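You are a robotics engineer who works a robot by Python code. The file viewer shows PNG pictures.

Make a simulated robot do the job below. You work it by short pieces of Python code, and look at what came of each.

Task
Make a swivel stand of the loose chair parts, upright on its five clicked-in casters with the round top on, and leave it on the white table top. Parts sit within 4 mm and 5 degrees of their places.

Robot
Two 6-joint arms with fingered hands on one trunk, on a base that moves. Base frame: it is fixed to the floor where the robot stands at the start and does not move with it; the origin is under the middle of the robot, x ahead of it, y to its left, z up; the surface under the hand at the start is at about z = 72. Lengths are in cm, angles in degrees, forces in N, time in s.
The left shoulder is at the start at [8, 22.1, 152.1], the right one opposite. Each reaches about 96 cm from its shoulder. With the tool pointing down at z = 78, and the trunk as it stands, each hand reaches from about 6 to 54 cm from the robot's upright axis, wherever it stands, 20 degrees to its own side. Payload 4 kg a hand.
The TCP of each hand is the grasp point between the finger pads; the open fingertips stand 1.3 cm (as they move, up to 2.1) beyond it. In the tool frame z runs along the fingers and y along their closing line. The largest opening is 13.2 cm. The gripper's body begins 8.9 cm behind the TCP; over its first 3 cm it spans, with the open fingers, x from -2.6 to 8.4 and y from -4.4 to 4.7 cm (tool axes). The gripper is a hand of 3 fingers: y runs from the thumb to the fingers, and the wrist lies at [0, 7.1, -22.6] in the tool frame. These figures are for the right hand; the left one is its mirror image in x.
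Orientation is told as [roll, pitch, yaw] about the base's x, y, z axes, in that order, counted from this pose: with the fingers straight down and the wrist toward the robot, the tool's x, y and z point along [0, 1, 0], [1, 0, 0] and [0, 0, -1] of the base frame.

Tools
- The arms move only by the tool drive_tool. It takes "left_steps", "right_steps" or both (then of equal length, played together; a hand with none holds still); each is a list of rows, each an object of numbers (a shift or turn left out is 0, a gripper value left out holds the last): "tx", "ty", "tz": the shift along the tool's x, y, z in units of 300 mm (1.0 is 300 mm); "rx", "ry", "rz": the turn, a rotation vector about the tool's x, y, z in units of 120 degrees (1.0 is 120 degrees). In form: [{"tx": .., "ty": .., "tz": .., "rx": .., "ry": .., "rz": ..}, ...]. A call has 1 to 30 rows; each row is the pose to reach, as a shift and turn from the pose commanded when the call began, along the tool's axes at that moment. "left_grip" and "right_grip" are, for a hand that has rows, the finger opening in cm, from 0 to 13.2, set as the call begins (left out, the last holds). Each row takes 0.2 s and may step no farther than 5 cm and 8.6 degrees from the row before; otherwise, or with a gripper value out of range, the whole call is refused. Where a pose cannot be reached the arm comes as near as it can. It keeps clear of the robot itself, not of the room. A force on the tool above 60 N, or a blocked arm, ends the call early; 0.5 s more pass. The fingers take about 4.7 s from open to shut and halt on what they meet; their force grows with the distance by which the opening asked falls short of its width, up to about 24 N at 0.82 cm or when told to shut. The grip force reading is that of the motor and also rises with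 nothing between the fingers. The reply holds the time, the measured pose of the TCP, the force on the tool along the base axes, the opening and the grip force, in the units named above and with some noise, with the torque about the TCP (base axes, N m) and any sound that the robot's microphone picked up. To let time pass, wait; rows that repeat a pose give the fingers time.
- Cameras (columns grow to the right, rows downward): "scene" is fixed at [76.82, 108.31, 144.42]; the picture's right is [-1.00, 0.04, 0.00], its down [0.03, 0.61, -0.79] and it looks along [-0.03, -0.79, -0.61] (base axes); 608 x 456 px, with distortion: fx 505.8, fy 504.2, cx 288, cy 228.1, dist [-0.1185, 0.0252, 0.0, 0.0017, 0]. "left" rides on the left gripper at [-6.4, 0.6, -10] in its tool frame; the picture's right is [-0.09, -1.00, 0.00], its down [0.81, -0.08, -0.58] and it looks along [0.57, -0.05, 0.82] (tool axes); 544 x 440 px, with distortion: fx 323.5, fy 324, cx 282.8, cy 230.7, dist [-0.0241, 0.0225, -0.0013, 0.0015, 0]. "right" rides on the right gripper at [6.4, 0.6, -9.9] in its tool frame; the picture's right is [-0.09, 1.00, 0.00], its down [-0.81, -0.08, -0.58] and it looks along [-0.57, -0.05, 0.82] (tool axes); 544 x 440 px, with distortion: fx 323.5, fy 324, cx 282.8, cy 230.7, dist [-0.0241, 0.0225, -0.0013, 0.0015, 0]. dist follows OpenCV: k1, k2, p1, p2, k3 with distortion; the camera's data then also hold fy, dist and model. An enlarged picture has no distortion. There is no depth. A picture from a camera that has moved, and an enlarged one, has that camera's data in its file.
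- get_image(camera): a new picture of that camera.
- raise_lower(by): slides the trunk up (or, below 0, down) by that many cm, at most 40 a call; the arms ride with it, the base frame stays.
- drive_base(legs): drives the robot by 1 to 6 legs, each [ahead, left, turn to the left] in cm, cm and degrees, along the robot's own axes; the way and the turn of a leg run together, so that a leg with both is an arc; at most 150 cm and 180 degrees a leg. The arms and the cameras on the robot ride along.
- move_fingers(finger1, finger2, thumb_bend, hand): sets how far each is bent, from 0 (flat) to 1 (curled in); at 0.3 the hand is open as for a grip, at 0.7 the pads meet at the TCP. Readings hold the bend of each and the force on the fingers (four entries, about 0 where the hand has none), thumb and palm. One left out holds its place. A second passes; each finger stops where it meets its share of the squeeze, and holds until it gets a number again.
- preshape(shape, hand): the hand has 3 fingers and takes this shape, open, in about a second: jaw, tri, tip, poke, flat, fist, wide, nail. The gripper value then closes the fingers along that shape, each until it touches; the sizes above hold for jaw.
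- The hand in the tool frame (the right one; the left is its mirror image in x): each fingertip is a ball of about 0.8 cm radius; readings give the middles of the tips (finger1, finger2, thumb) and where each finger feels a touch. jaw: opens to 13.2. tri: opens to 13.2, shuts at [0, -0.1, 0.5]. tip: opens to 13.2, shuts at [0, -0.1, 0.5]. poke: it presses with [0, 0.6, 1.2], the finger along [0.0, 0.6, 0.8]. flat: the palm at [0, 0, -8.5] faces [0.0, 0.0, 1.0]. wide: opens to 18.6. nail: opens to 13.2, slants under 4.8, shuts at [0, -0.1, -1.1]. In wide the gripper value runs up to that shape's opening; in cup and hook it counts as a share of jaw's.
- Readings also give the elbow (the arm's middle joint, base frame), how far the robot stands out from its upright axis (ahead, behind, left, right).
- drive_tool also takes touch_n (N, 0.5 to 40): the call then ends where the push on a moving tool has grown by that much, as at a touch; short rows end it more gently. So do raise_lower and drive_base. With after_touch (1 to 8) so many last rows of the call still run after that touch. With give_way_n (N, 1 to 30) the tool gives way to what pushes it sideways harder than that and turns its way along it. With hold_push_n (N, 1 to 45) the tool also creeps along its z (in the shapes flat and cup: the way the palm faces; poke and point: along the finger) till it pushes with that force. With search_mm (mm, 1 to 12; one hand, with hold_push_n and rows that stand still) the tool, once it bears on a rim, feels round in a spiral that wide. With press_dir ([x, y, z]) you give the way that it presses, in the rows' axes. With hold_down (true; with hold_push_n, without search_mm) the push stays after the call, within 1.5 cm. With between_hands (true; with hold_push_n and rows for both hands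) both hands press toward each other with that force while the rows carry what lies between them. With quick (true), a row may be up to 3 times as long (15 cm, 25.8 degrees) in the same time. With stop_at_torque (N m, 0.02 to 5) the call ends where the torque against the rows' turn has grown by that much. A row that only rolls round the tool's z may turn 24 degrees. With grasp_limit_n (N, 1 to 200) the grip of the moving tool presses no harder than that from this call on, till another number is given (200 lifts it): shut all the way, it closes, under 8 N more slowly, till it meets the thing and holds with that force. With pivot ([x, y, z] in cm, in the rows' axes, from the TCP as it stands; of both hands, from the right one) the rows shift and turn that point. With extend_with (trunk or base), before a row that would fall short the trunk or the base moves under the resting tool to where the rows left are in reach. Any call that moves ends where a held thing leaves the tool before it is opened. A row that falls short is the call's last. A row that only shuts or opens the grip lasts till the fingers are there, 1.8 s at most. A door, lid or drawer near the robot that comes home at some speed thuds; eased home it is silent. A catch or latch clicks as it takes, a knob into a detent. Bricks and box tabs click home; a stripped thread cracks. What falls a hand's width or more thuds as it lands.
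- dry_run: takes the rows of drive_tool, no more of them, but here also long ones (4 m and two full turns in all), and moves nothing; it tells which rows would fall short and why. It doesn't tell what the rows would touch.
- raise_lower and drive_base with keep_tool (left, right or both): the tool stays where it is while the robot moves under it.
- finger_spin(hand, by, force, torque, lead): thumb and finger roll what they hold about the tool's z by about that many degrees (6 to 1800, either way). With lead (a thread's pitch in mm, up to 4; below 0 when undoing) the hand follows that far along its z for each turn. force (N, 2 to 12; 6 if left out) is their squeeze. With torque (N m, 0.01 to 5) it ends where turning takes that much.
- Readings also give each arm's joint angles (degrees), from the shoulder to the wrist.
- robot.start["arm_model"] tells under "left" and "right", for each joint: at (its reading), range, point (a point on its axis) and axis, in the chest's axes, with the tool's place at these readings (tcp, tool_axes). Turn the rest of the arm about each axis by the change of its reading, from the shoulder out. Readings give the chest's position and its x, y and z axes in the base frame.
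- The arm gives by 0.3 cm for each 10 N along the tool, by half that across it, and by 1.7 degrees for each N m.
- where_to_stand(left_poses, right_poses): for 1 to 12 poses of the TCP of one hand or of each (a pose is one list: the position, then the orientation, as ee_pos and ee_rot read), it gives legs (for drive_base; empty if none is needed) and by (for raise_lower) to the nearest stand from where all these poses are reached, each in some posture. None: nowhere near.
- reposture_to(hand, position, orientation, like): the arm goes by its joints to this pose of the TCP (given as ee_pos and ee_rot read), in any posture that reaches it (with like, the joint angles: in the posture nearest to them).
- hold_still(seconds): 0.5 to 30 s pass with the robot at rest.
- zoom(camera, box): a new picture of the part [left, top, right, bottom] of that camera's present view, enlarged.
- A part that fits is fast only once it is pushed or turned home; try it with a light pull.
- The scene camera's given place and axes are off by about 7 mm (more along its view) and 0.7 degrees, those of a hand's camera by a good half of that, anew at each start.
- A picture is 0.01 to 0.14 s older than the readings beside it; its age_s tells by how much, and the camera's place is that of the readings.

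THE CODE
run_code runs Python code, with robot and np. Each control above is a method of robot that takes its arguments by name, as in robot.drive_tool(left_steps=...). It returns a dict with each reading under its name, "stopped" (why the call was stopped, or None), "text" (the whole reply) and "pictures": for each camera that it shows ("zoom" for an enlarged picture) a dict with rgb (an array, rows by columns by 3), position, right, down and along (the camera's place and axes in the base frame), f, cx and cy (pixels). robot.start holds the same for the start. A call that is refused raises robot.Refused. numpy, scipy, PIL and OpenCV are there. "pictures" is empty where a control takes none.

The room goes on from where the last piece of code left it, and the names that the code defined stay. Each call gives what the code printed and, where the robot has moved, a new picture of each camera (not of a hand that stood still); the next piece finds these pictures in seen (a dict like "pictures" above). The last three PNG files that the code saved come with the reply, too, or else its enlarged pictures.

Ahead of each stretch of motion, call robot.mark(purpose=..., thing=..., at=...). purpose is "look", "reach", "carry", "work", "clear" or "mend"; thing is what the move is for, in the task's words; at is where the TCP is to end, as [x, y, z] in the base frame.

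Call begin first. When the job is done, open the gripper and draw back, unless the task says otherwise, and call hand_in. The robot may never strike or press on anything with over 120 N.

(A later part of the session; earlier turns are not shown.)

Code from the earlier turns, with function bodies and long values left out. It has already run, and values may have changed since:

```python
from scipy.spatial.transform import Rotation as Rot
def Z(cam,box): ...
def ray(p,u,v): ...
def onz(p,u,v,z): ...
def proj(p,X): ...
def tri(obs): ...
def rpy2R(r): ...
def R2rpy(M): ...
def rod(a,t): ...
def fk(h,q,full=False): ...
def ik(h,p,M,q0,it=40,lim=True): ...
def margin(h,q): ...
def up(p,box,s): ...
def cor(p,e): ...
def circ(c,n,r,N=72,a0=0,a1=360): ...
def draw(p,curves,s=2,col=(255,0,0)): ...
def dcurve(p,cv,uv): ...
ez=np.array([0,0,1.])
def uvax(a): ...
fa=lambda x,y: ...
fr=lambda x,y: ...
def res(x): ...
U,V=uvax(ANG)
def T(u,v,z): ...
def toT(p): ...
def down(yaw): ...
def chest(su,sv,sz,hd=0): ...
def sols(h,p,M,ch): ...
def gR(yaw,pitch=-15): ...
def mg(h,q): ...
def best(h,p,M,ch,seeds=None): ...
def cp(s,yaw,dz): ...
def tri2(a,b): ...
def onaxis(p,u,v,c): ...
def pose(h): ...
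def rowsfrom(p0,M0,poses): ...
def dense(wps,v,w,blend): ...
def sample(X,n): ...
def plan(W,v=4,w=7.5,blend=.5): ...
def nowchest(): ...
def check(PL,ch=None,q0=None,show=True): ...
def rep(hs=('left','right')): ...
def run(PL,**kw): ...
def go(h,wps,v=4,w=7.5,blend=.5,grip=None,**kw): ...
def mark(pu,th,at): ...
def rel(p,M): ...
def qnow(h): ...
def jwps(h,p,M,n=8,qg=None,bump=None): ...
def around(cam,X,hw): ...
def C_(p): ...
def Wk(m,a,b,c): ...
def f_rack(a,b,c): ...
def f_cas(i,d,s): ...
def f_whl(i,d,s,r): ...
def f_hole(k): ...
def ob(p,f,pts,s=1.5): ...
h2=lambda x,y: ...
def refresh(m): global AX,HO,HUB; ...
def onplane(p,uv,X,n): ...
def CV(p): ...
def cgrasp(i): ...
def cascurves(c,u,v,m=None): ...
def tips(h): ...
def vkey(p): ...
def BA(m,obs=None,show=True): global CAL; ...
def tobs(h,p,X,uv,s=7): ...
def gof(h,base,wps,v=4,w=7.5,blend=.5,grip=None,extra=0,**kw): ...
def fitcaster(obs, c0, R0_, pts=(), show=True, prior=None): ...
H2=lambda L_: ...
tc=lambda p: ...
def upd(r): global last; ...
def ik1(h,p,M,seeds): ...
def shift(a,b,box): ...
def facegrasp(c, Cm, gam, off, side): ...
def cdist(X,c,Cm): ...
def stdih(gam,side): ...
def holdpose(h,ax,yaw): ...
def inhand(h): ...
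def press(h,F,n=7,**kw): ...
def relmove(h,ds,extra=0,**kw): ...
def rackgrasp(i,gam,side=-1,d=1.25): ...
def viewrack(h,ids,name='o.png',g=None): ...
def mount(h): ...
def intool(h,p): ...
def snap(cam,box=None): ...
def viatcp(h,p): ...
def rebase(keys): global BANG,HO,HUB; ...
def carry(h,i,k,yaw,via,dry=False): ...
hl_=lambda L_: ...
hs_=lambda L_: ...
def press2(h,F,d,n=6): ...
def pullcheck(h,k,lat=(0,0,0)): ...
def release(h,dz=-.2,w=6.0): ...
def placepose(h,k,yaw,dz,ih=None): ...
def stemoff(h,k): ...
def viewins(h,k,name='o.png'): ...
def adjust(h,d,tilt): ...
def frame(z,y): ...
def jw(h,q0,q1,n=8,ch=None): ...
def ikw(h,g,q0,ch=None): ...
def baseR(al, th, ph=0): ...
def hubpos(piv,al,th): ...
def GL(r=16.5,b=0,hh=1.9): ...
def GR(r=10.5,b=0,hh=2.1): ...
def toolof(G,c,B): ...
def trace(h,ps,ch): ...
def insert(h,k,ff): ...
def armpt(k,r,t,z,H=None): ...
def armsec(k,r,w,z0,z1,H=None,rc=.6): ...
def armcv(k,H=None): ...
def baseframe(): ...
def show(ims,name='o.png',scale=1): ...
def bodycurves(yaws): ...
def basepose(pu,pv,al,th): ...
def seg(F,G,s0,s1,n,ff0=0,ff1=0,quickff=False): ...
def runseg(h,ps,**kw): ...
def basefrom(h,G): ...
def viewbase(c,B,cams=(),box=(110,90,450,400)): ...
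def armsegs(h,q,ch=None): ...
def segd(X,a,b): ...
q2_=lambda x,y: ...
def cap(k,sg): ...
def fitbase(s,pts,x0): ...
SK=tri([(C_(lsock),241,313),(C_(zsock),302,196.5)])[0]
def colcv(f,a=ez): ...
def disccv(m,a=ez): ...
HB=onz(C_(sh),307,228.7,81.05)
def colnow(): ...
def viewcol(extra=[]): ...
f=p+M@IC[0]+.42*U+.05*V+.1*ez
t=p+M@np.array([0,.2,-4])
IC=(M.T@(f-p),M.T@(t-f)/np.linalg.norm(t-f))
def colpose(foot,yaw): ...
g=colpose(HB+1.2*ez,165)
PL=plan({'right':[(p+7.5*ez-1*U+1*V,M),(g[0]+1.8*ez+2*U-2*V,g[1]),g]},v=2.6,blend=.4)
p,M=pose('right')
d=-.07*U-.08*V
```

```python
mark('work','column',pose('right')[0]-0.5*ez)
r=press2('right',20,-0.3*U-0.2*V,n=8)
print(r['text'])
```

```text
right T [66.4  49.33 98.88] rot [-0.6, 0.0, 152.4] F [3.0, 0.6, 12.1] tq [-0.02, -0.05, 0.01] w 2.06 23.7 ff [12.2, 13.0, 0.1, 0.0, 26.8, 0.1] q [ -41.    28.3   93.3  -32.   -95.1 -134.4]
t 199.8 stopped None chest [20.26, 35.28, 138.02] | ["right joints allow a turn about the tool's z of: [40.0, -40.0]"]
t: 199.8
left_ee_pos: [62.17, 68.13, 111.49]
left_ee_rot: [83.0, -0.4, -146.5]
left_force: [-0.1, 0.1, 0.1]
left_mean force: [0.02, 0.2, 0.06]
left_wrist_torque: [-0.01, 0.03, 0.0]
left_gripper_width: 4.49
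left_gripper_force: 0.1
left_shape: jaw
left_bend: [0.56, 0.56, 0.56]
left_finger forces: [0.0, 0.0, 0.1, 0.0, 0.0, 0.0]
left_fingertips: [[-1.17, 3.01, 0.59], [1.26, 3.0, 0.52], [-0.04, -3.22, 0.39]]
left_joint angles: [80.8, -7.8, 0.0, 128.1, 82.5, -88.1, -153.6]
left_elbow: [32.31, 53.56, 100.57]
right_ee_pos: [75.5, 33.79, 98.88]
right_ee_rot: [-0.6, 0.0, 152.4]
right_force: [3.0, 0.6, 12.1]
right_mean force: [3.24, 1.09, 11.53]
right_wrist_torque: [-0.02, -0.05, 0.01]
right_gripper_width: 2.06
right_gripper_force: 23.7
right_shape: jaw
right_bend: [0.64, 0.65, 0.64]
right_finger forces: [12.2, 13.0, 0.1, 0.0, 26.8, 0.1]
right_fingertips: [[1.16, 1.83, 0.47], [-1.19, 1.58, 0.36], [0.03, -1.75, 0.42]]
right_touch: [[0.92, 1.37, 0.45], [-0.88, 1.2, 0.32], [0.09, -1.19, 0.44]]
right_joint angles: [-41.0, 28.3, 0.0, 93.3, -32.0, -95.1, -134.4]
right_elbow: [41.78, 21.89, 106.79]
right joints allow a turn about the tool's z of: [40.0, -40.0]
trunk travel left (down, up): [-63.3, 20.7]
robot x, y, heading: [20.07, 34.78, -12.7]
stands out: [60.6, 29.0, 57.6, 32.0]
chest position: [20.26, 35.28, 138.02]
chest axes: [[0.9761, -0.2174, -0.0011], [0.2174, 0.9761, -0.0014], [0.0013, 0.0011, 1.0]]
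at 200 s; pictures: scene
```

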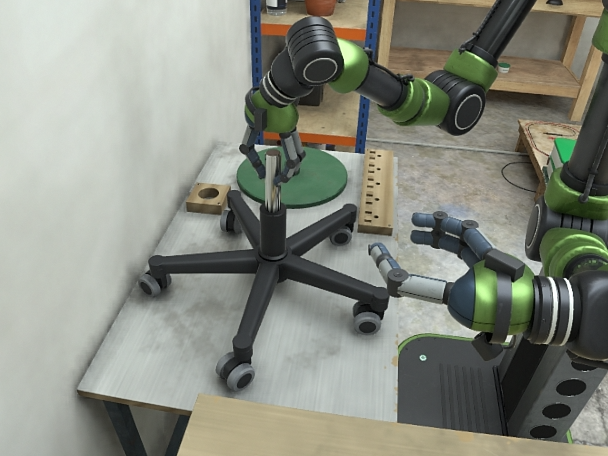

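```python
f,a=colnow();print(toT(f),toT(a))
s=around('scene',HB+1*ez,40)
r_=snap('right',[130,0,430,243])
show([s['rgb'],r_['rgb']],'a.png')
print(s['rgb'].shape)
```

```text
[66.51 49.56 75.12] [-0.01 -0.01  1.  ]
(454, 608, 3)
at 200 s; pictures: a.png
```

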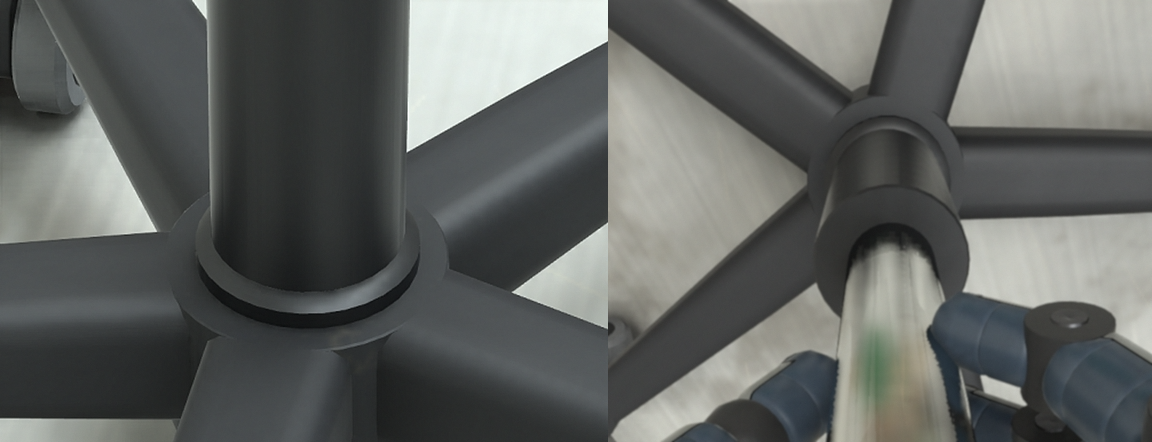

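```python
d=-0.45*ez-0.1*U-0.1*V
r=relmove('right',[d*.4,d*.8,d,d,d])
print(r['right_mean force'])
z0=pose('right')[0][2]
D=r['right_force'][2]*.046+0.65
lat=0.35*U+0.25*V
r=relmove('right',[(D*ez+lat)*k for k in (.3,.6,.85,1,1,1)])
print(r['right_mean force'],pose('right')[0][2]-z0)
s2=around('scene',HB+1*ez,40)
show([s['rgb'],s2['rgb']],'a.png')
```

```text
right T [66.41 49.22 98.82] rot [-0.7, 0.0, 152.5] F [3.5, 2.5, 18.4] tq [-0.02, 0.03, -0.01] w 2.17 23.7 ff [13.6, 15.4, 0.0, 0.0, 29.8, 0.0] q [ -40.9   28.1   93.3  -31.9  -94.8 -134.3]
t 200.9 stopped None chest [20.34, 35.31, 138.03] | ["right joints allow a turn about the tool's z of: [40.0, -40.0]"]
[3.82, 1.8, 18.06]
right T [66.41 49.25 98.89] rot [-0.1, -0.6, 152.5] F [-0.2, 0.4, -7.1] tq [0.02, 0.0, -0.02] w 2.11 24.1 ff [12.1, 12.8, 0.0, 0.1, 22.6, 0.0] q [ -41.    28.7   93.   -31.8  -95.8 -134.8]
t 202.2 stopped None chest [20.59, 35.25, 138.02] | ["right joints allow a turn about the tool's z of: [40.0, -40.0]"]
[0.43, 0.07, -6.17] 0.07000000000000739
at 202 s; pictures: scene, a.png
```

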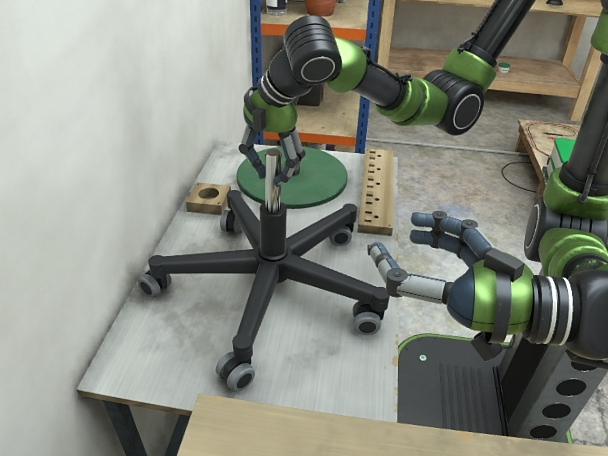

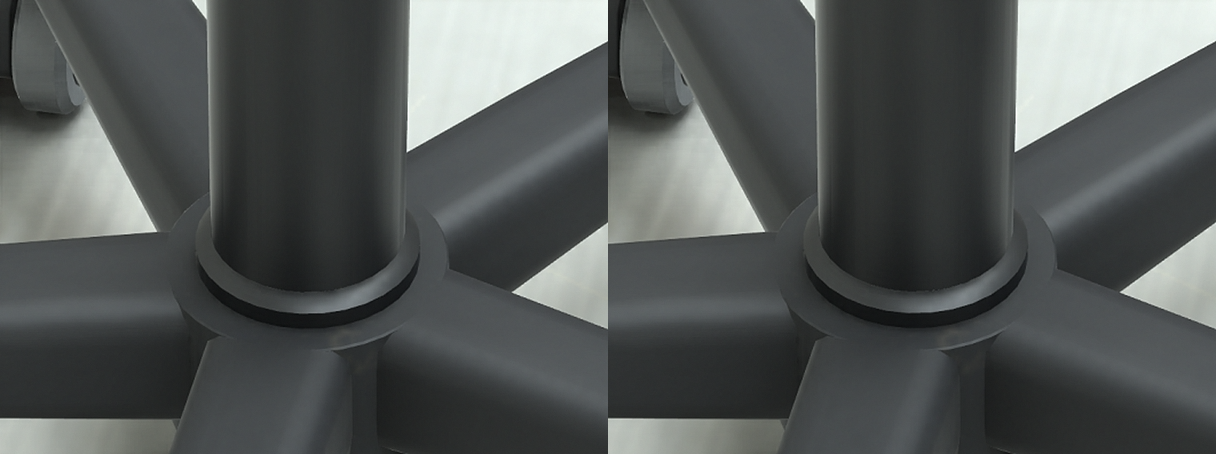

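```python
z0=pose('right')[0][2]
r=relmove('right',[0.35*ez*k for k in (.5,1,1,1)])
print(r['right_mean force'],pose('right')[0][2]-z0)
s3=around('scene',HB+1*ez,40)
show([s2['rgb'],s3['rgb']],'a.png')
```

```text
right T [66.6  49.39 99.16] rot [-0.1, -0.5, 152.5] F [-0.4, 0.6, -8.9] tq [0.05, 0.04, 0.01] w 2.07 23.8 ff [12.2, 12.5, 0.0, 0.0, 22.0, 0.0] q [ -40.9   28.9   93.2  -31.8  -96.  -134.9]
t 203.2 stopped None chest [20.6, 35.25, 138.03] | ["right joints allow a turn about the tool's z of: [40.0, -40.0]"]
[0.25, -0.35, -8.55] 0.269999999999996
at 203 s; pictures: scene, a.png
```

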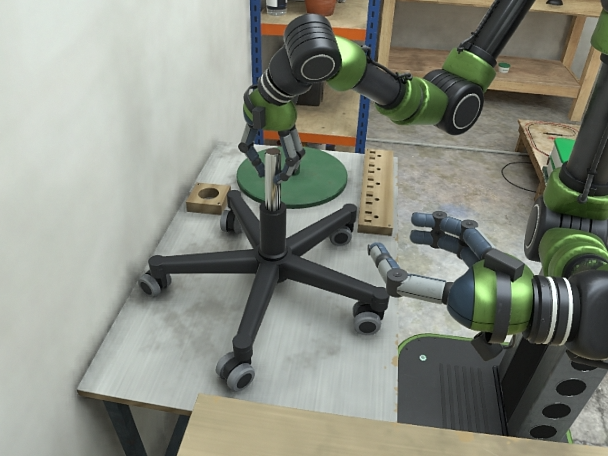

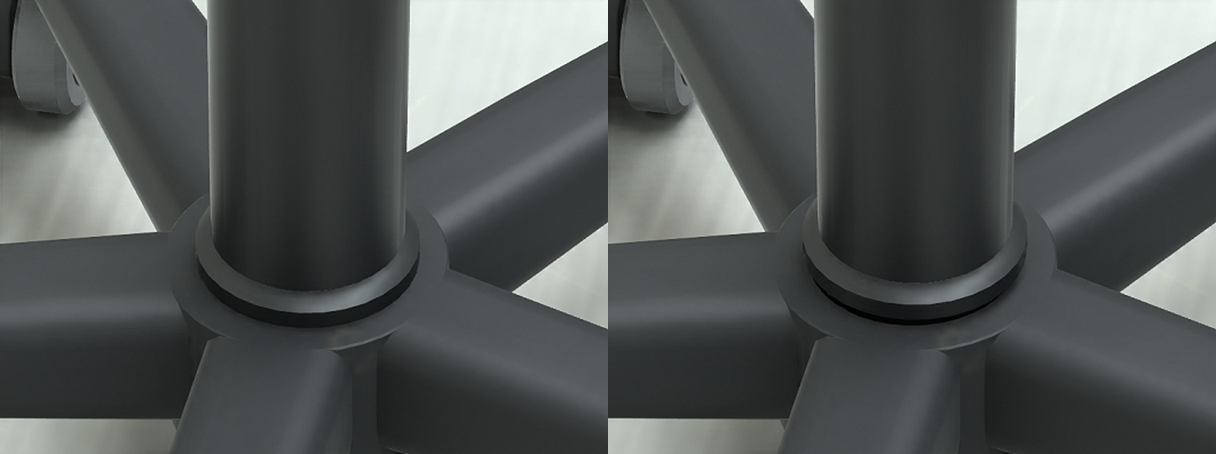

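```python
mark('work','column',pose('right')[0]-0.3*ez)
d=-0.85*ez-0.1*U-0.1*V
r=relmove('right',[d*k for k in (.35,.7,1,1)])
mark('clear','column',pose('right')[0]+8*ez)
r=relmove('right',[0*ez]*6,right_grip=7.0)
s4=around('scene',HB+1*ez,40)
show([s2['rgb'],s4['rgb']],'a.png')
```

```text
right T [66.56 49.37 98.86] rot [-0.3, -0.5, 152.5] F [0.4, 1.1, 1.6] tq [0.05, 0.02, 0.01] w 2.09 24.3 ff [12.0, 12.9, 0.0, 0.0, 23.5, 0.1] q [ -40.9   28.5   93.   -31.8  -95.5 -134.6]
t 204.2 stopped None chest [20.47, 35.29, 138.06] | ["right joints allow a turn about the tool's z of: [40.0, -40.0]"]
right T [66.51 49.19 98.99] rot [-0.2, -0.5, 152.5] F [0.3, 0.9, -0.2] tq [-0.01, -0.01, 0.02] w 6.96 0.0 ff [0.1, 0.1, 0.0, 0.0, 0.0, 0.1] q [ -40.9   28.5   93.2  -31.8  -95.7 -134.8]
t 208.3 stopped None chest [20.47, 35.27, 138.04] | ["right joints allow a turn about the tool's z of: [40.0, -40.0]"]
at 208 s; pictures: scene, right, a.png
```

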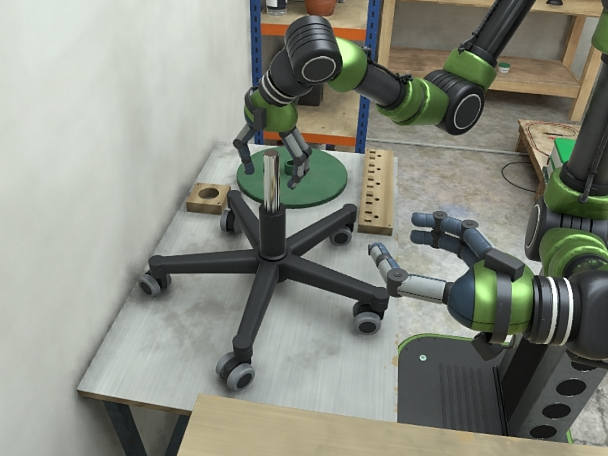

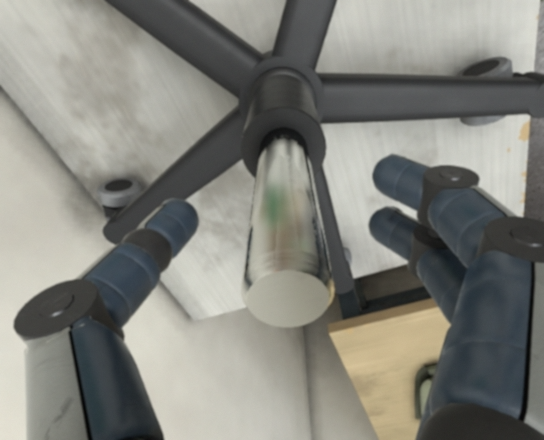

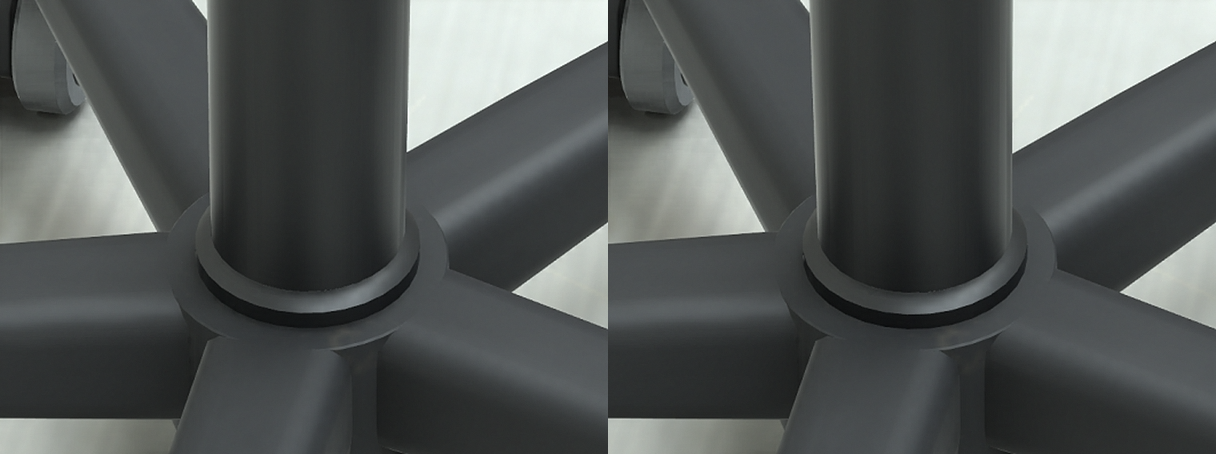

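```python
RTOP=T(66.5,49.43,103.0)
sr=around('scene',RTOP,50);rr=snap('right',[200,200,400,362])
cv=lambda c:[circ(c,ez,1.4),circ(c-11.5*ez,ez,2.5)]
show([draw(C_(sr),cv(RTOP),s=1),draw(C_(rr),cv(RTOP),s=1),draw(viatcp('right',rr),cv(RTOP),s=1)],'a.png')
sd=around('scene',SK,75)
show([draw(C_(sd),disccv(SK),s=2)],'b.png')
```

```text
at 208 s; pictures: a.png, b.png
```

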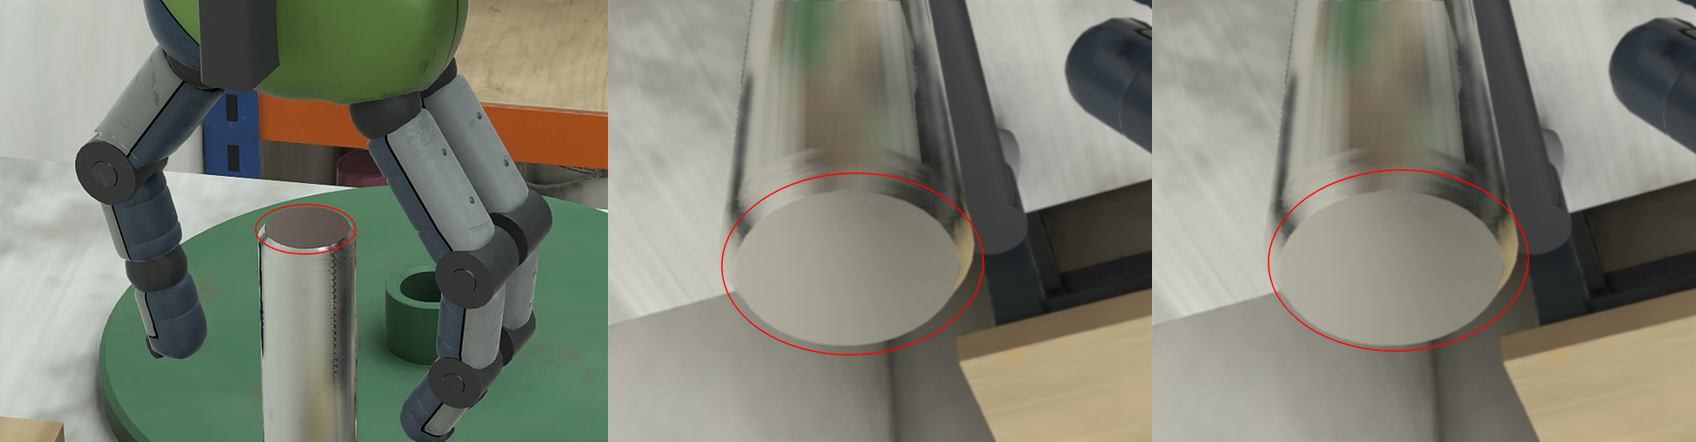

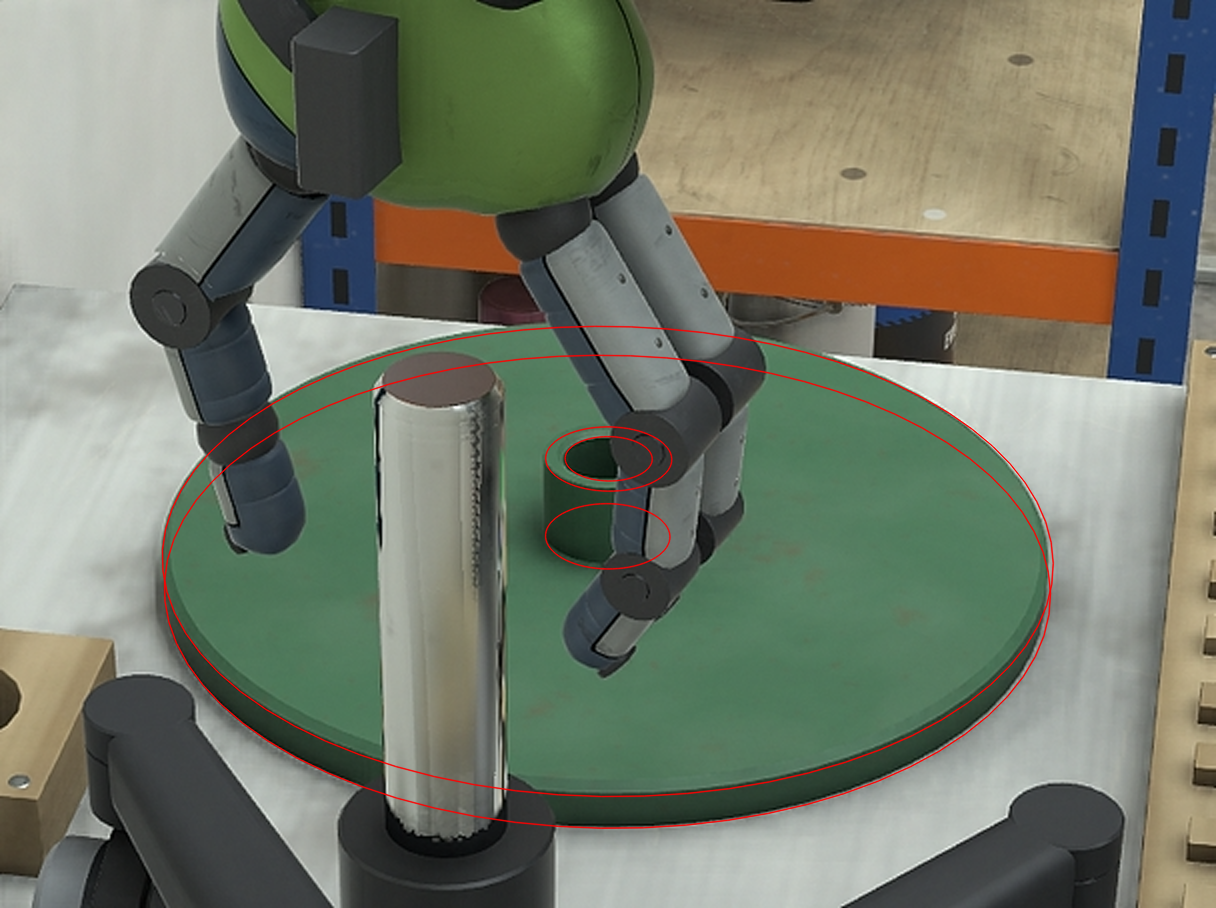

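```python
import json
print(json.dumps(robot.start['arm_model']['right']))
```

```text
{"at": [-5.03, 54.88, 0.0, 21.17, 3.57, -115.77, 5.42], "range": [[-107.0, 107.0], [-66.0, 124.0], [0.0, 0.0], [2.0, 147.0], [-164.0, 164.0], [-115.0, 115.0], [-172.0, 172.0]], "point": [[7.37, -22.11, 10.4], [7.41, -22.11, 0.04], [16.6, -21.3, -6.4], [40.21, -19.23, -18.3], [49.9, -18.37, -24.58], [72.41, -16.4, -30.1], [67.94, -16.4, -35.49]], "axis": [[0.0039, 0.0002, -1.0], [0.0876, -0.9962, 0.0002], [0.0, 0.0, 0.0], [0.0876, -0.9962, 0.0002], [0.9677, 0.0851, -0.2373], [0.0727, -0.9955, -0.0603], [-0.6381, 0.0, -0.7699]], "slides": [false, false, false, false, false, false, false], "tcp": [65.48, -16.4, -52.71], "tool_axes": [[0.0, 1.0, 0.0001], [1.0, 0.0, 0.0061], [0.0061, 0.0001, -1.0]]}
at 208 s; pictures: none, as the robot has not moved
```

```python
c,C=nowchest();q=qnow('right');p,M,pts,axs=fk('right',q,True);P=pts@C.T+c;A=axs@C.T
print([toT(x) for x in P],[toT(x) for x in A])
sw=snap('scene',[230,0,470,180])
cvs=[circ(P[4]+k*A[4],A[4],4.0) for k in (-4,4)]+[np.array([P[3],P[4]]),np.array([P[4]-6*A[4],P[4]+6*A[4]]),np.array([P[4],P[5]])]
show([draw(C_(sw),cvs,s=2)],'a.png')
```

```text
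[array([ 20.07,  16.76, 148.01]), array([ 20.09,  16.75, 137.65]), array([ 36.22,  30.59, 106.53]), array([ 44.76,  37.99, 109.06]), array([ 59.71,  50.94, 121.3 ]), array([ 64.02,  49.8 , 115.91])] [array([ 0., -0., -1.]), array([ 0.65, -0.76,  0.  ]), array([ 0.65, -0.76,  0.  ]), array([0.64, 0.56, 0.53]), array([ 0.35, -0.82,  0.45]), array([ 0.62, -0.16, -0.77])]
at 208 s; pictures: a.png
```

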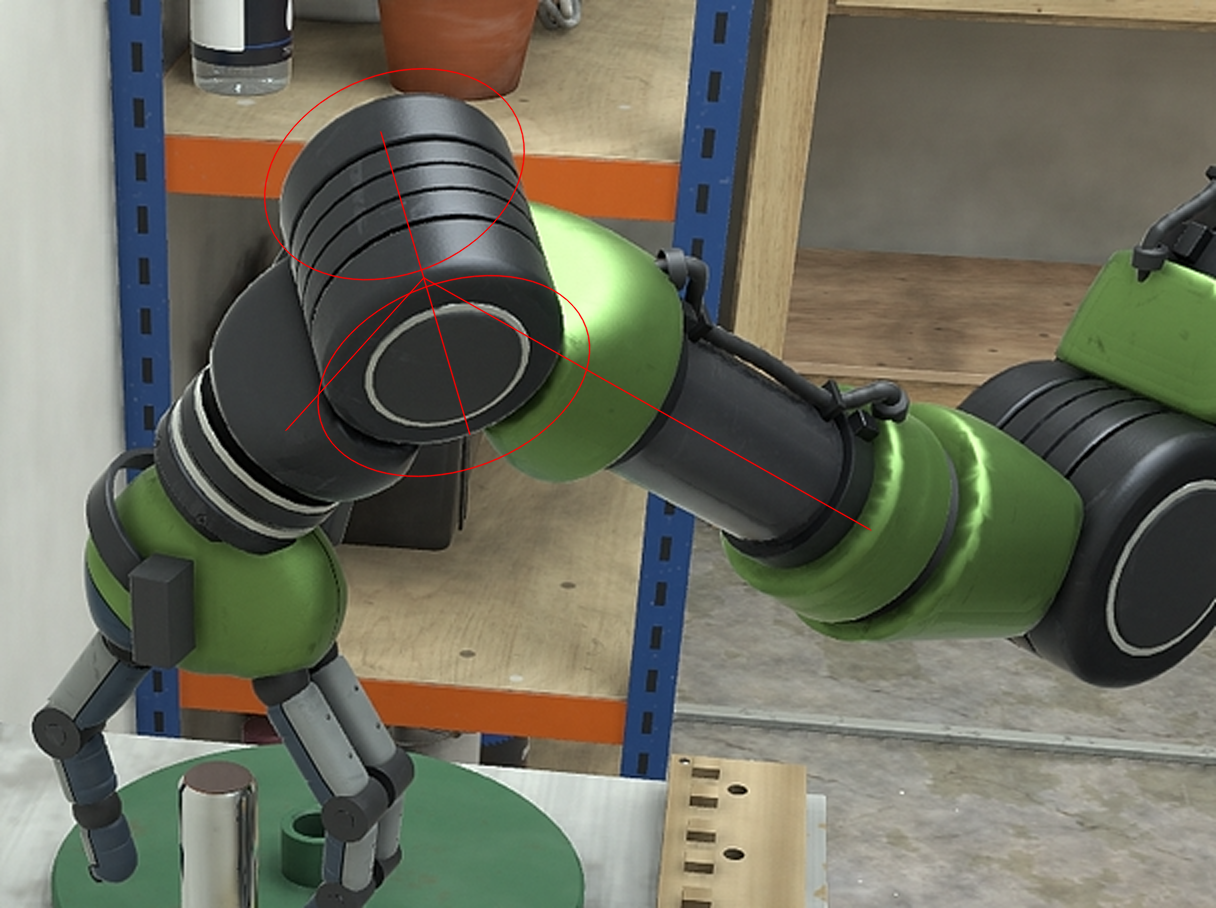

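```python
RTOP=T(66.55,49.4,103.05)
def dirv(a):a=np.radians(a);return np.cos(a)*U+np.sin(a)*V
def gpick(phi,e,hb=1.78):
    d=dirv(phi);z=np.cos(np.radians(e))*d-np.sin(np.radians(e))*ez;M=frame(z,np.cross(ez,d))
    return (SK+(73.6+hb-SK[2])*ez-0.5*z,M)
def gplace(phi,e,h=0,hb=1.78):
    d=dirv(phi);z=np.cos(np.radians(e))*d+np.sin(np.radians(e))*ez;M=frame(z,-np.cross(ez,d))
    return (RTOP+(h-hb)*ez-0.5*z,M)
def flippath(phi0,phi1,e,sg,n=18):
    g0=gpick(phi0,e);g1=gplace(phi1,e,6);ps=[(g0[0]+z*ez,g0[1]) for z in (0,3,6)]
    a=g0[0]+8*ez;b=T(66,20,g1[0][2])
    for s in np.linspace(0,1,n+1):
        ps.append((a+s*(b-a),rod(ez,s*(phi1-phi0))@rod(dirv(phi0),sg*180*s)@g0[1]))
    for s in (.25,.5,.75,1):ps.append((b+s*(g1[0]-b),g1[1]))
    ps.append(gplace(phi1,e,0));return ps
c0,C0=nowchest();print(toT(c0))
for dv in (0,15):
  for dz in (0,-15):
    for du in (0,):
      ch=(c0+dv*V+dz*ez+du*U,C0)
      for phi0 in (-30,0,30):
        for sg in (1,-1):
            print(du,dv,dz,phi0,sg,trace('right',flippath(phi0,-8,50,sg),ch))
```

```text
[ 12.7   38.86 137.59]
0 0 0 -30 1 []
0 0 0 -30 -1 [(9, 18, [-6, 4, 79, 126, 85, 147], [-42, 13, 51, -2, 62, 55])]
0 0 0 0 1 []
0 0 0 0 -1 [(25, 18, [4, -4, 89, 131, 54, 120], [-42, 13, 51, -2, 62, 55])]
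0 0 0 30 1 []
0 0 0 30 -1 []
0 0 -15 -30 1 []
0 0 -15 -30 -1 [(7, 21, [-6, 4, 104, 125, 100, 126], [-42, 5, 88, -3, 33, 57])]
0 0 -15 0 1 []
0 0 -15 0 -1 [(22, 21, [4, -4, 114, 140, 72, 100], [-42, 5, 88, -3, 33, 57])]
0 0 -15 30 1 []
0 0 -15 30 -1 []
0 15 0 -30 1 [(4, 15, [15, 6, 77, -54, -68, -46], [-23, -1, 69, 160, -62, -104])]
0 15 0 -30 -1 [(27, 15, [15, 6, 77, 126, 68, 134], [-23, -1, 69, -20, 62, 76])]
0 15 0 0 1 [(4, 15, [27, 2, 82, -35, -38, -83], [-23, -1, 69, 160, -62, -104])]
0 15 0 0 -1 [(11, 15, [27, 2, 82, 145, 38, 97], [-23, -1, 69, -20, 62, 76])]
0 15 0 30 1 [(4, 15, [38, 7, 76, 24, -32, -157], [-23, -1, 69, 160, -62, -104]), (1, 15, [38, 7, 76, -156, 32, 23], [-23, -1, 69, -20, 62, 76])]
0 15 0 30 -1 []
0 15 -15 -30 1 [(11, 16, [15, 6, 102, -49, -84, -66], [-23, -8, 101, 150, -38, -90])]
0 15 -15 -30 -1 [(23, 16, [15, 6, 102, 131, 84, 114], [-23, -8, 101, -29, 38, 90])]
0 15 -15 0 1 [(4, 16, [27, 2, 107, -24, -60, -99], [-23, -8, 101, 150, -38, -90])]
0 15 -15 0 -1 [(6, 16, [27, 2, 107, 156, 60, 81], [-23, -8, 101, -29, 38, 90])]
0 15 -15 30 1 []
0 15 -15 30 -1 []
at 208 s; pictures: none, as the robot has not moved
```

```python
def trace1(h,ps,ch,q):
    qs=[]
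    for g in ps:
        q,e=ikw(h,g,q,ch);qs.append(q)
        if e>.1:return None
    return np.array(qs)
def basepts():
    X=[]
    for a in (90,162,234,306,18):
        for r in np.arange(3,24.5,1):
            for s in (-1.7,0,1.7):
                for z in (81.1,79):X.append(HB*[1,1,0]+r*dirv(a)+s*dirv(a+90)+z*ez)
        for b in range(0,360,30):
            for z in (73,77):X.append(HB*[1,1,0]+22.4*dirv(a)+4.6*dirv(b)+z*ez)
    for z in np.arange(81,91.6,1.5):
        for b in range(0,360,30):X.append(HB*[1,1,0]+2.5*dirv(b)+z*ez)
    return np.array(X)
BP=basepts()
def clear(h,q,ch):
    S=armsegs(h,q,ch);return [round(segd(BP,*S[i])-r,1) for i,r in ((1,6.5),(2,4.6),(3,4.6))]+[round(np.linalg.norm(BP-S[2][1],axis=1).min()-5.3,1)]
q0=qnow('right');res=[]
for dv in (-15,0,15):
  for dz in (0,-10):
      ch=(c0+dv*V+dz*ez,C0)
      for phi0 in (-40,-20,0,20,40,60):
        g=gpick(phi0,50)
        S=[s for s in sols('right',*g,ch) if s[4]<0]
        for s in S:
          for phi1 in (-8,64):
            for sg in (1,-1):
                qs=trace1('right',flippath(phi0,phi1,50,sg),ch,s)
                if qs is not None:
                    m=min(mg('right',q) for q in qs)
                    if m>8:print(dv,dz,phi0,phi1,sg,round(m),np.abs(np.diff(qs,axis=0)).max().round(),qs[0].round(),qs[-1].round(),'minq5',np.abs(qs[:,4]).min().round(),clear('right',qs[-1],ch))
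```

```text
15 -10 -40 -8 1 9 16.0 [ 12.   8.  91. -53. -88. -51.] [-23.  -7.  92. 155. -45. -96.] minq5 36.0 [np.float64(14.9), np.float64(3.6), np.float64(1.6), np.float64(2.9)]
15 -10 -20 -8 1 9 16.0 [ 18.   3.  98. -45. -69. -69.] [-23.  -7.  92. 155. -45. -96.] minq5 36.0 [np.float64(14.9), np.float64(3.6), np.float64(1.6), np.float64(2.9)]
15 -10 0 -8 1 8 16.0 [ 27.   1. 100. -26. -53. -95.] [-23.  -7.  92. 155. -45. -96.] minq5 36.0 [np.float64(14.9), np.float64(3.6), np.float64(1.6), np.float64(2.9)]
at 208 s; pictures: none, as the robot has not moved
```

```python
for dv in (-25,-12,0):
  for dz in (0,-10):
    ch=(c0+dv*V+dz*ez,C0)
    for phi1 in (-8,64):
        print(dv,dz,phi1,[(s.round().tolist(),[float(x) for x in clear('right',s,ch)]) for s in sols('right',*gplace(phi1,48),ch)])
p,M=pose('left')
cvs=[np.array([p+M@[x,y,z] for y,z in ((-1,-9.5),(1,-9.5),(1,-12.5),(-1,-12.5),(-1,-9.5))]) for x in (2.5,4.5)]
sl=snap('scene',[420,220,608,361])
p,M=pose('right')
cv2_=[np.array([p+M@[x,y,z] for y,z in ((-1,-9.5),(1,-9.5),(1,-12.5),(-1,-12.5),(-1,-9.5))]) for x in (-2.5,-4.5)]
sr=snap('scene',[225,70,325,145])
show([draw(C_(sl),cvs,s=1),draw(C_(sr),cv2_,s=1)],'a.png')
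```

```text
-25 0 -8 []
-25 0 64 []
-25 -10 -8 []
-25 -10 64 []
-12 0 -8 []
-12 0 64 []
-12 -10 -8 [([-53.0, 21.0, 59.0, 11.0, 46.0, 41.0], [10.4, 3.9, 1.9, 3.2])]
-12 -10 64 [([-31.0, 29.0, 45.0, 125.0, -94.0, -51.0], [7.6, 2.5, 2.0, 3.3]), ([-31.0, 29.0, 45.0, -55.0, 94.0, 129.0], [7.6, 2.5, 2.0, 3.3])]
0 0 -8 [([-43.0, 12.0, 54.0, -0.0, 59.0, 55.0], [14.1, 3.9, 1.9, 3.2])]
0 0 64 []
0 -10 -8 [([-43.0, 5.0, 80.0, -1.0, 39.0, 55.0], [11.6, 3.9, 1.9, 3.2])]
0 -10 64 [([-19.0, 18.0, 63.0, 124.0, -101.0, -39.0], [4.7, 0.5, 2.0, 3.3]), ([-19.0, 18.0, 62.0, -56.0, 101.0, 141.0], [4.7, 0.5, 1.9, 3.3])]
at 208 s; pictures: a.png
```

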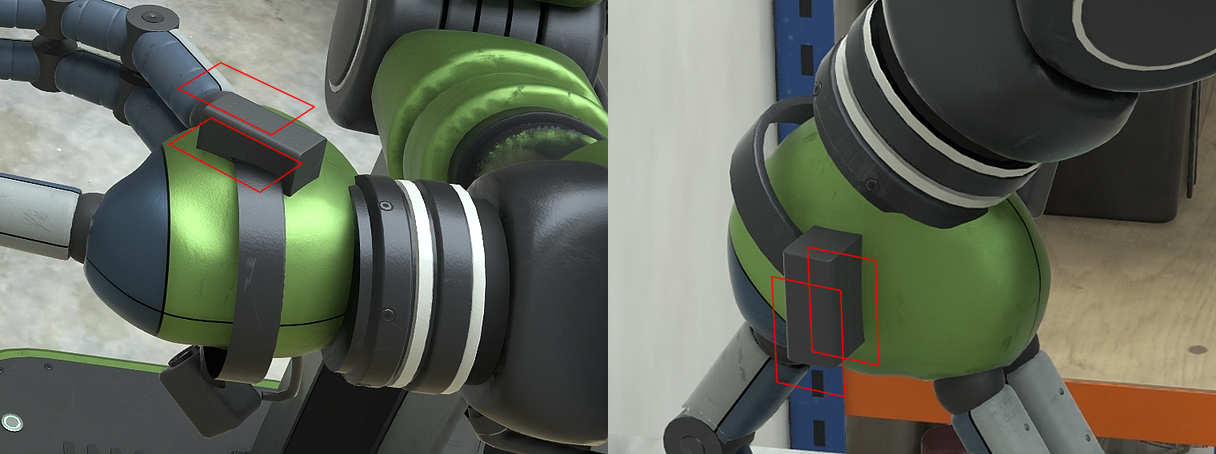

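```python
E=49;ch=nowchest()
for phi0 in (-15,-8,0,8):print(phi0,trace('right',flippath(phi0,-8,E,-1),ch))
p,M=pose('right')
gp=gpick(-5,E,1.68);pre=(gp[0]-8*gp[1][:,2]+2*ez,gp[1])
qb=[s for s in sols('right',*pre,ch) if s[4]>0][0];print(toT(pre[0]),qb.round())
for ga in [(p+9*ez,M),(p+9*ez-10*V,M)]:
    qa,_=ikw('right',ga,qnow('right'));print(qa.round())
    for g in jw('right',qa,qb,12):print(toT(g[0]).round(),toT(g[1][:,2]).round(1),toT(g[1][:,1]).round(1))
```

```text
-15 [(19, 18, [-2, -1, 85, 126, 70, 136], [-43, 13, 52, -1, 61, 55])]
-8 [(22, 18, [0, -3, 87, 127, 62, 130], [-43, 13, 52, -1, 61, 55])]
0 [(26, 18, [4, -5, 89, 131, 53, 121], [-43, 13, 52, -1, 61, 55])]
8 [(20, 18, [8, -6, 90, 137, 45, 110], [-43, 13, 52, -1, 61, 55])]
[63.99  7.79 83.7 ] [  1. -13. 110. 133.  67. 116.]
[ -41.   36.   98.  -33. -106. -142.]
[ 67.  49. 108.] [-0.  0. -1.] [-1.   0.3  0. ]
[ 70.  55. 107.] [ 0.1  0.4 -0.9] [-0.9  0.3  0.1]
[ 72.  60. 109.] [ 0.2  0.8 -0.6] [-0.9  0.4  0.3]
[ 73.  61. 114.] [ 0.2  1.  -0.2] [-0.8  0.3  0.5]
[ 75.  58. 120.] [0.4 0.9 0.3] [-0.7 -0.   0.8]
[ 78.  50. 125.] [0.5 0.5 0.6] [-0.5 -0.4  0.8]
[ 80.  39. 125.] [0.7 0.1 0.7] [-0.4 -0.8  0.5]
[ 81.  27. 121.] [ 0.8 -0.3  0.5] [-0.4 -0.9  0. ]
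[ 81.  18. 113.] [ 0.8 -0.6  0.1] [-0.5 -0.7 -0.5]
[ 78.  12. 104.] [ 0.8 -0.5 -0.4] [-0.5 -0.2 -0.8]
[74.  9. 95.] [ 0.7 -0.4 -0.6] [-0.5  0.4 -0.8]
[69.  8. 89.] [ 0.7 -0.2 -0.7] [-0.3  0.8 -0.5]
[64.  8. 84.] [ 0.7 -0.1 -0.8] [0.1 1.  0. ]
[ -31.   29.  111.  -29. -108. -151.]
[ 67.  39. 108.] [-0.  0. -1.] [-1.   0.3  0. ]
[ 70.  45. 107.] [ 0.1  0.4 -0.9] [-0.9  0.4  0. ]
[ 72.  51. 110.] [ 0.2  0.8 -0.6] [-0.9  0.4  0.2]
[ 73.  53. 116.] [ 0.3  0.9 -0.1] [-0.8  0.3  0.5]
[ 74.  51. 122.] [0.4 0.9 0.3] [-0.7  0.   0.7]
[ 76.  44. 127.] [0.5 0.5 0.7] [-0.6 -0.4  0.7]
[ 78.  34. 128.] [0.7 0.  0.7] [-0.5 -0.7  0.5]
[ 79.  23. 123.] [ 0.8 -0.4  0.5] [-0.4 -0.9  0. ]
[ 79.  15. 115.] [ 0.8 -0.6  0.1] [-0.5 -0.7 -0.5]
[ 76.  10. 105.] [ 0.7 -0.6 -0.3] [-0.5 -0.2 -0.8]
[73.  8. 96.] [ 0.7 -0.4 -0.6] [-0.5  0.4 -0.8]
[69.  8. 89.] [ 0.7 -0.2 -0.7] [-0.3  0.8 -0.5]
[64.  8. 84.] [ 0.7 -0.1 -0.8] [0.1 1.  0. ]
at 208 s; pictures: none, as the robot has not moved
```

```python
for phi0 in (45,55,65,75,85):print(phi0,trace('right',flippath(phi0,-8,E,-1),ch))
for phi0 in (60,70):
    gp=gpick(phi0,E,1.68);pre=(gp[0]-4*gp[1][:,2]+4*ez,gp[1])
    S=sols('right',*pre,ch);print([s.round() for s in S])
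    qb=[s for s in S if s[4]>0][0];print(toT(pre[0]),qb.round(),[toT(s[1]).round() for s in armsegs('right',qb)])
    for ga in [(p+9*ez,M)]:
        qa,_=ikw('right',ga,qnow('right'));print(qa.round())
        for g in jw('right',qa,qb,8):print(toT(g[0]).round(),toT(g[1][:,2]).round(1),toT(g[1][:,1]).round(1))
```

```text
45 []
55 []
65 []
75 []
85 []
[array([  32.,    3.,   92., -140.,   55.,    2.])]
[68.07  4.74 82.68] [  32.    3.   92. -140.   55.    2.] [array([ 25.,  14., 100.]), array([35.,  8., 98.]), array([ 55.,  -5., 100.]), array([64., -3., 92.])]
[ -41.   36.   98.  -33. -106. -142.]
[ 67.  49. 108.] [-0.  0. -1.] [-1.   0.3  0. ]
[ 79.  40. 108.] [ 0.4  0.  -0.9] [-0.8  0.6 -0.3]
[ 87.  30. 111.] [ 0.7 -0.1 -0.7] [-0.5  0.7 -0.6]
[ 91.  21. 115.] [ 0.9 -0.1 -0.4] [-0.2  0.6 -0.7]
[ 92.  16. 115.] [ 1.  -0.  -0.2] [-0.2  0.5 -0.8]
[ 91.  13. 111.] [ 1.   0.2 -0.3] [-0.3  0.4 -0.8]
[ 87.  11. 102.] [ 0.8  0.3 -0.4] [-0.5  0.4 -0.8]
[79.  7. 92.] [ 0.6  0.4 -0.6] [-0.8  0.4 -0.5]
[68.  5. 83.] [ 0.3  0.6 -0.8] [-0.9  0.5  0. ]
[array([  33.,    8.,   85., -134.,   62.,   -8.]), array([ 33.,   8.,  85.,  46., -62., 172.])]
[68.54  4.53 82.68] [  33.    8.   85. -134.   62.   -8.] [array([ 28.,  12., 101.]), array([37.,  6., 98.]), array([ 57.,  -7., 100.]), array([66., -3., 92.])]
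[ -41.   36.   98.  -33. -106. -142.]
[ 67.  49. 108.] [-0.  0. -1.] [-1.   0.3  0. ]
[ 79.  41. 108.] [ 0.4  0.  -0.9] [-0.8  0.6 -0.3]
[ 88.  30. 111.] [ 0.7 -0.1 -0.7] [-0.5  0.6 -0.6]
[ 93.  22. 115.] [ 0.9 -0.1 -0.4] [-0.3  0.6 -0.7]
[ 94.  17. 115.] [ 1.   0.  -0.3] [-0.2  0.5 -0.8]
[ 93.  14. 110.] [ 0.9  0.2 -0.3] [-0.3  0.4 -0.9]
[ 89.  11. 102.] [ 0.8  0.3 -0.5] [-0.6  0.3 -0.8]
[80.  7. 91.] [ 0.5  0.5 -0.7] [-0.8  0.3 -0.5]
[69.  5. 83.] [ 0.2  0.6 -0.8] [-0.9  0.3 -0. ]
at 208 s; pictures: none, as the robot has not moved
```

```python
def ss(x):x=np.clip(x,0,1);return x*x*(3-2*x)
def flippath2(phi0,phi1,e,n=26,s0=.25,vb=16,ub=66):
    g0=gpick(phi0,e,1.68);g1=gplace(phi1,e,5.5,1.68);ps=[(g0[0]+z*ez,g0[1]) for z in (0,1.5,3)]
    a=g0[0]+4*ez;b=T(ub,vb,g1[0][2])
    for s in np.linspace(0,1,n+1):
        P=a+(b-a)*[1,1,0]*ss(s)+(b-a)[2]*ez*(1-(1-s)**1.6)
        ps.append((P,rod(ez,ss((s-s0)/(1-s0))*(phi1-phi0))@rod(dirv(phi0),-180*s)@g0[1]))
    for s in np.linspace(0,1,9)[1:]:ps.append((b+s*(g1[0]-b),g1[1]))
    ps.append(gplace(phi1,e,0,1.68));return ps
for phi0 in (55,65,75):
    for s0 in (.1,.25,.4):print(phi0,s0,trace('right',flippath2(phi0,-8,E,s0=s0),ch))
ps=flippath2(65,-8,E);qs=trace1('right',ps,ch,[s for s in sols('right',*ps[0],ch) if s[4]>0][0])
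for g,q in zip(ps,qs):print(toT(g[0]).round(),q.round(),toT(armsegs('right',q)[0][1]).round(),toT(armsegs('right',q)[2][1]).round())
```

```text
55 0.1 []
55 0.25 []
55 0.4 []
65 0.1 []
65 0.25 []
65 0.4 []
75 0.1 []
75 0.25 []
75 0.4 []
Traceback (most recent call last):
  File "code111", line 14, in <module>
    for g,q in zip(ps,qs):print(toT(g[0]).round(),q.round(),toT(armsegs('right',q)[0][1]).round(),toT(armsegs('right',q)[2][1]).round())
               ~~~^^^^^^^
TypeError: 'NoneType' object is not iterable
at 208 s; pictures: none, as the robot has not moved
```

```python
def tracenl(h,ps,ch,q):
    c,C=ch;qs=[]
    for g in ps:
        q,e=ik(h,C.T@(g[0]-c),C.T@g[1],q,lim=False);qs.append(q)
    return np.array(qs)
qs=tracenl('right',ps,ch,[s for s in sols('right',*ps[0],ch) if s[4]>0][0])
for g,q in zip(ps,qs):print(toT(g[0]).round(),q.round(),toT(armsegs('right',q)[0][1]).round(),toT(armsegs('right',q)[2][1]).round(),toT(g[1]@[0,-.638,.77]))
```

```text
[69.  7. 76.] [  29.    7.   75. -132.   47.  -11.] [ 27.  13. 101.] [57. -3. 93.] [ 0.79  0.19 -0.58]
[69.  7. 77.] [  29.    6.   79. -134.   49.   -8.] [ 27.  13. 101.] [57. -3. 94.] [ 0.79  0.19 -0.58]
[69.  7. 79.] [  29.    6.   82. -136.   51.   -6.] [ 27.  13. 101.] [57. -3. 96.] [ 0.79  0.19 -0.58]
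[69.  7. 80.] [  29.    6.   84. -136.   52.   -4.] [ 27.  13. 101.] [57. -3. 97.] [ 0.79  0.19 -0.58]
[69.  7. 81.] [  29.    3.   89. -133.   49.   -9.] [ 25.  14. 100.] [55. -3. 97.] [ 0.85  0.16 -0.5 ]
[69.  7. 83.] [  29.   -1.   93. -128.   45.  -15.] [ 23.  15. 100.] [53. -2. 98.] [ 0.9   0.14 -0.41]
[69.  7. 84.] [  29.   -3.   96. -122.   41.  -23.] [ 22.  16. 100.] [52. -1. 98.] [ 0.94  0.12 -0.32]
[69.  8. 86.] [  29.   -6.   98. -114.   38.  -33.] [ 20.  17. 100.] [50.  0. 98.] [ 0.97  0.1  -0.22]
[69.  8. 87.] [  29.   -8.  100. -104.   35.  -44.] [ 19.  18. 100.] [49.  1. 97.] [ 0.99  0.1  -0.12]
[69.  8. 89.] [ 28. -10. 101. -92.  34. -58.] [ 18.  18. 100.] [48.  2. 97.] [ 1.    0.09 -0.01]
[69.  9. 90.] [ 28. -12. 102. -79.  34. -73.] [ 17.  19. 100.] [47.  3. 96.] [0.99 0.09 0.09]
[69.  9. 92.] [ 27. -14. 102. -66.  34. -89.] [ 15.  19. 100.] [46.  4. 95.] [0.98 0.08 0.19]
[68.  9. 93.] [  25.  -15.  102.  -52.   35. -106.] [ 14.  19. 100.] [45.  5. 95.] [0.95 0.06 0.29]
[68. 10. 94.] [  22.  -17.  101.  -38.   37. -124.] [ 14.  19. 101.] [45.  7. 94.] [0.92 0.03 0.39]
[68. 10. 95.] [  18.  -18.  100.  -25.   40. -141.] [ 13.  19. 101.] [45.  9. 93.] [0.88 0.   0.48]
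[68. 11. 97.] [  14.  -18.   98.  -14.   45. -157.] [ 13.  19. 101.] [45. 11. 92.] [ 0.83 -0.02  0.56]
[68. 12. 98.] [   9.  -17.   96.   -6.   51. -172.] [ 13.  18. 101.] [45. 13. 91.] [ 0.77 -0.04  0.64]
[68. 12. 99.] [   5.  -16.   94.   -1.   57. -185.] [ 13.  17. 101.] [46. 14. 90.] [ 0.71 -0.05  0.7 ]
[ 67.  13. 100.] [   1.  -15.   91.    2.   63. -196.] [ 14.  17. 100.] [47. 16. 89.] [ 0.65 -0.04  0.76]
[ 67.  13. 101.] [  -1.  -13.   88.    2.   68. -206.] [ 15.  17. 100.] [48. 17. 88.] [ 0.6  -0.02  0.8 ]
[ 67.  14. 102.] [  -3.  -11.   86.    1.   72. -216.] [ 17.  17. 100.] [49. 18. 87.] [0.55 0.01 0.83]
[ 67.  14. 102.] [  -4.   -9.   83.   -1.   75. -224.] [ 18.  17. 100.] [50. 19. 87.] [0.52 0.05 0.86]
[ 67.  14. 103.] [  -4.   -8.   81.   -4.   77. -231.] [ 19.  17. 100.] [50. 19. 87.] [0.49 0.11 0.86]
[ 66.  15. 104.] [  -4.   -7.   80.   -8.   77. -238.] [ 19.  17. 100.] [51. 19. 86.] [0.49 0.17 0.86]
[ 66.  15. 105.] [  -2.   -7.   80.  -13.   76. -243.] [ 20.  17. 100.] [51. 18. 87.] [0.49 0.23 0.84]
[ 66.  15. 105.] [  -1.   -7.   80.  -18.   75. -247.] [ 20.  17. 100.] [51. 17. 87.] [0.51 0.29 0.81]
[ 66.  16. 106.] [   1.   -7.   81.  -23.   73. -250.] [ 19.  17. 100.] [51. 16. 87.] [0.53 0.36 0.77]
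[ 66.  16. 106.] [   4.   -8.   83.  -30.   71. -251.] [ 19.  17. 100.] [51. 15. 88.] [0.55 0.43 0.72]
[ 66.  16. 106.] [   7.   -8.   85.  -37.   70. -250.] [ 18.  17. 100.] [51. 13. 89.] [0.57 0.49 0.65]
[ 66.  16. 106.] [  11.   -9.   87.  -45.   70. -248.] [ 18.  17. 100.] [50. 11. 89.] [0.59 0.56 0.58]
[ 66.  20. 106.] [   3.  -10.   88.  -41.   64. -254.] [ 18.  17. 100.] [50. 15. 89.] [0.59 0.56 0.58]
[ 66.  24. 106.] [  -5.   -9.   88.  -36.   60. -261.] [ 18.  16. 100.] [50. 19. 89.] [0.59 0.56 0.58]
[ 66.  29. 106.] [ -13.   -8.   87.  -31.   55. -268.] [ 18.  16. 100.] [50. 24. 89.] [0.59 0.56 0.58]
[ 66.  33. 106.] [ -20.   -7.   85.  -25.   52. -276.] [ 20.  17. 100.] [50. 28. 89.] [0.59 0.56 0.58]
[ 66.  37. 106.] [ -27.   -4.   82.  -18.   50. -284.] [ 21.  17. 100.] [50. 32. 89.] [0.59 0.56 0.58]
[ 66.  41. 106.] [ -33.   -1.   79.  -12.   48. -292.] [ 23.  18. 100.] [51. 36. 89.] [0.59 0.56 0.58]
[ 66.  45. 106.] [ -38.    3.   75.   -7.   48. -298.] [ 25.  20. 100.] [51. 40. 89.] [0.59 0.56 0.58]
[ 66.  49. 106.] [ -43.    8.   69.   -2.   49. -304.] [ 27.  23. 101.] [51. 45. 89.] [0.59 0.56 0.58]
[ 66.  49. 101.] [ -43.   12.   52.   -1.   60. -305.] [ 29.  25. 102.] [51. 45. 84.] [0.59 0.56 0.58]
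at 208 s; pictures: none, as the robot has not moved
```

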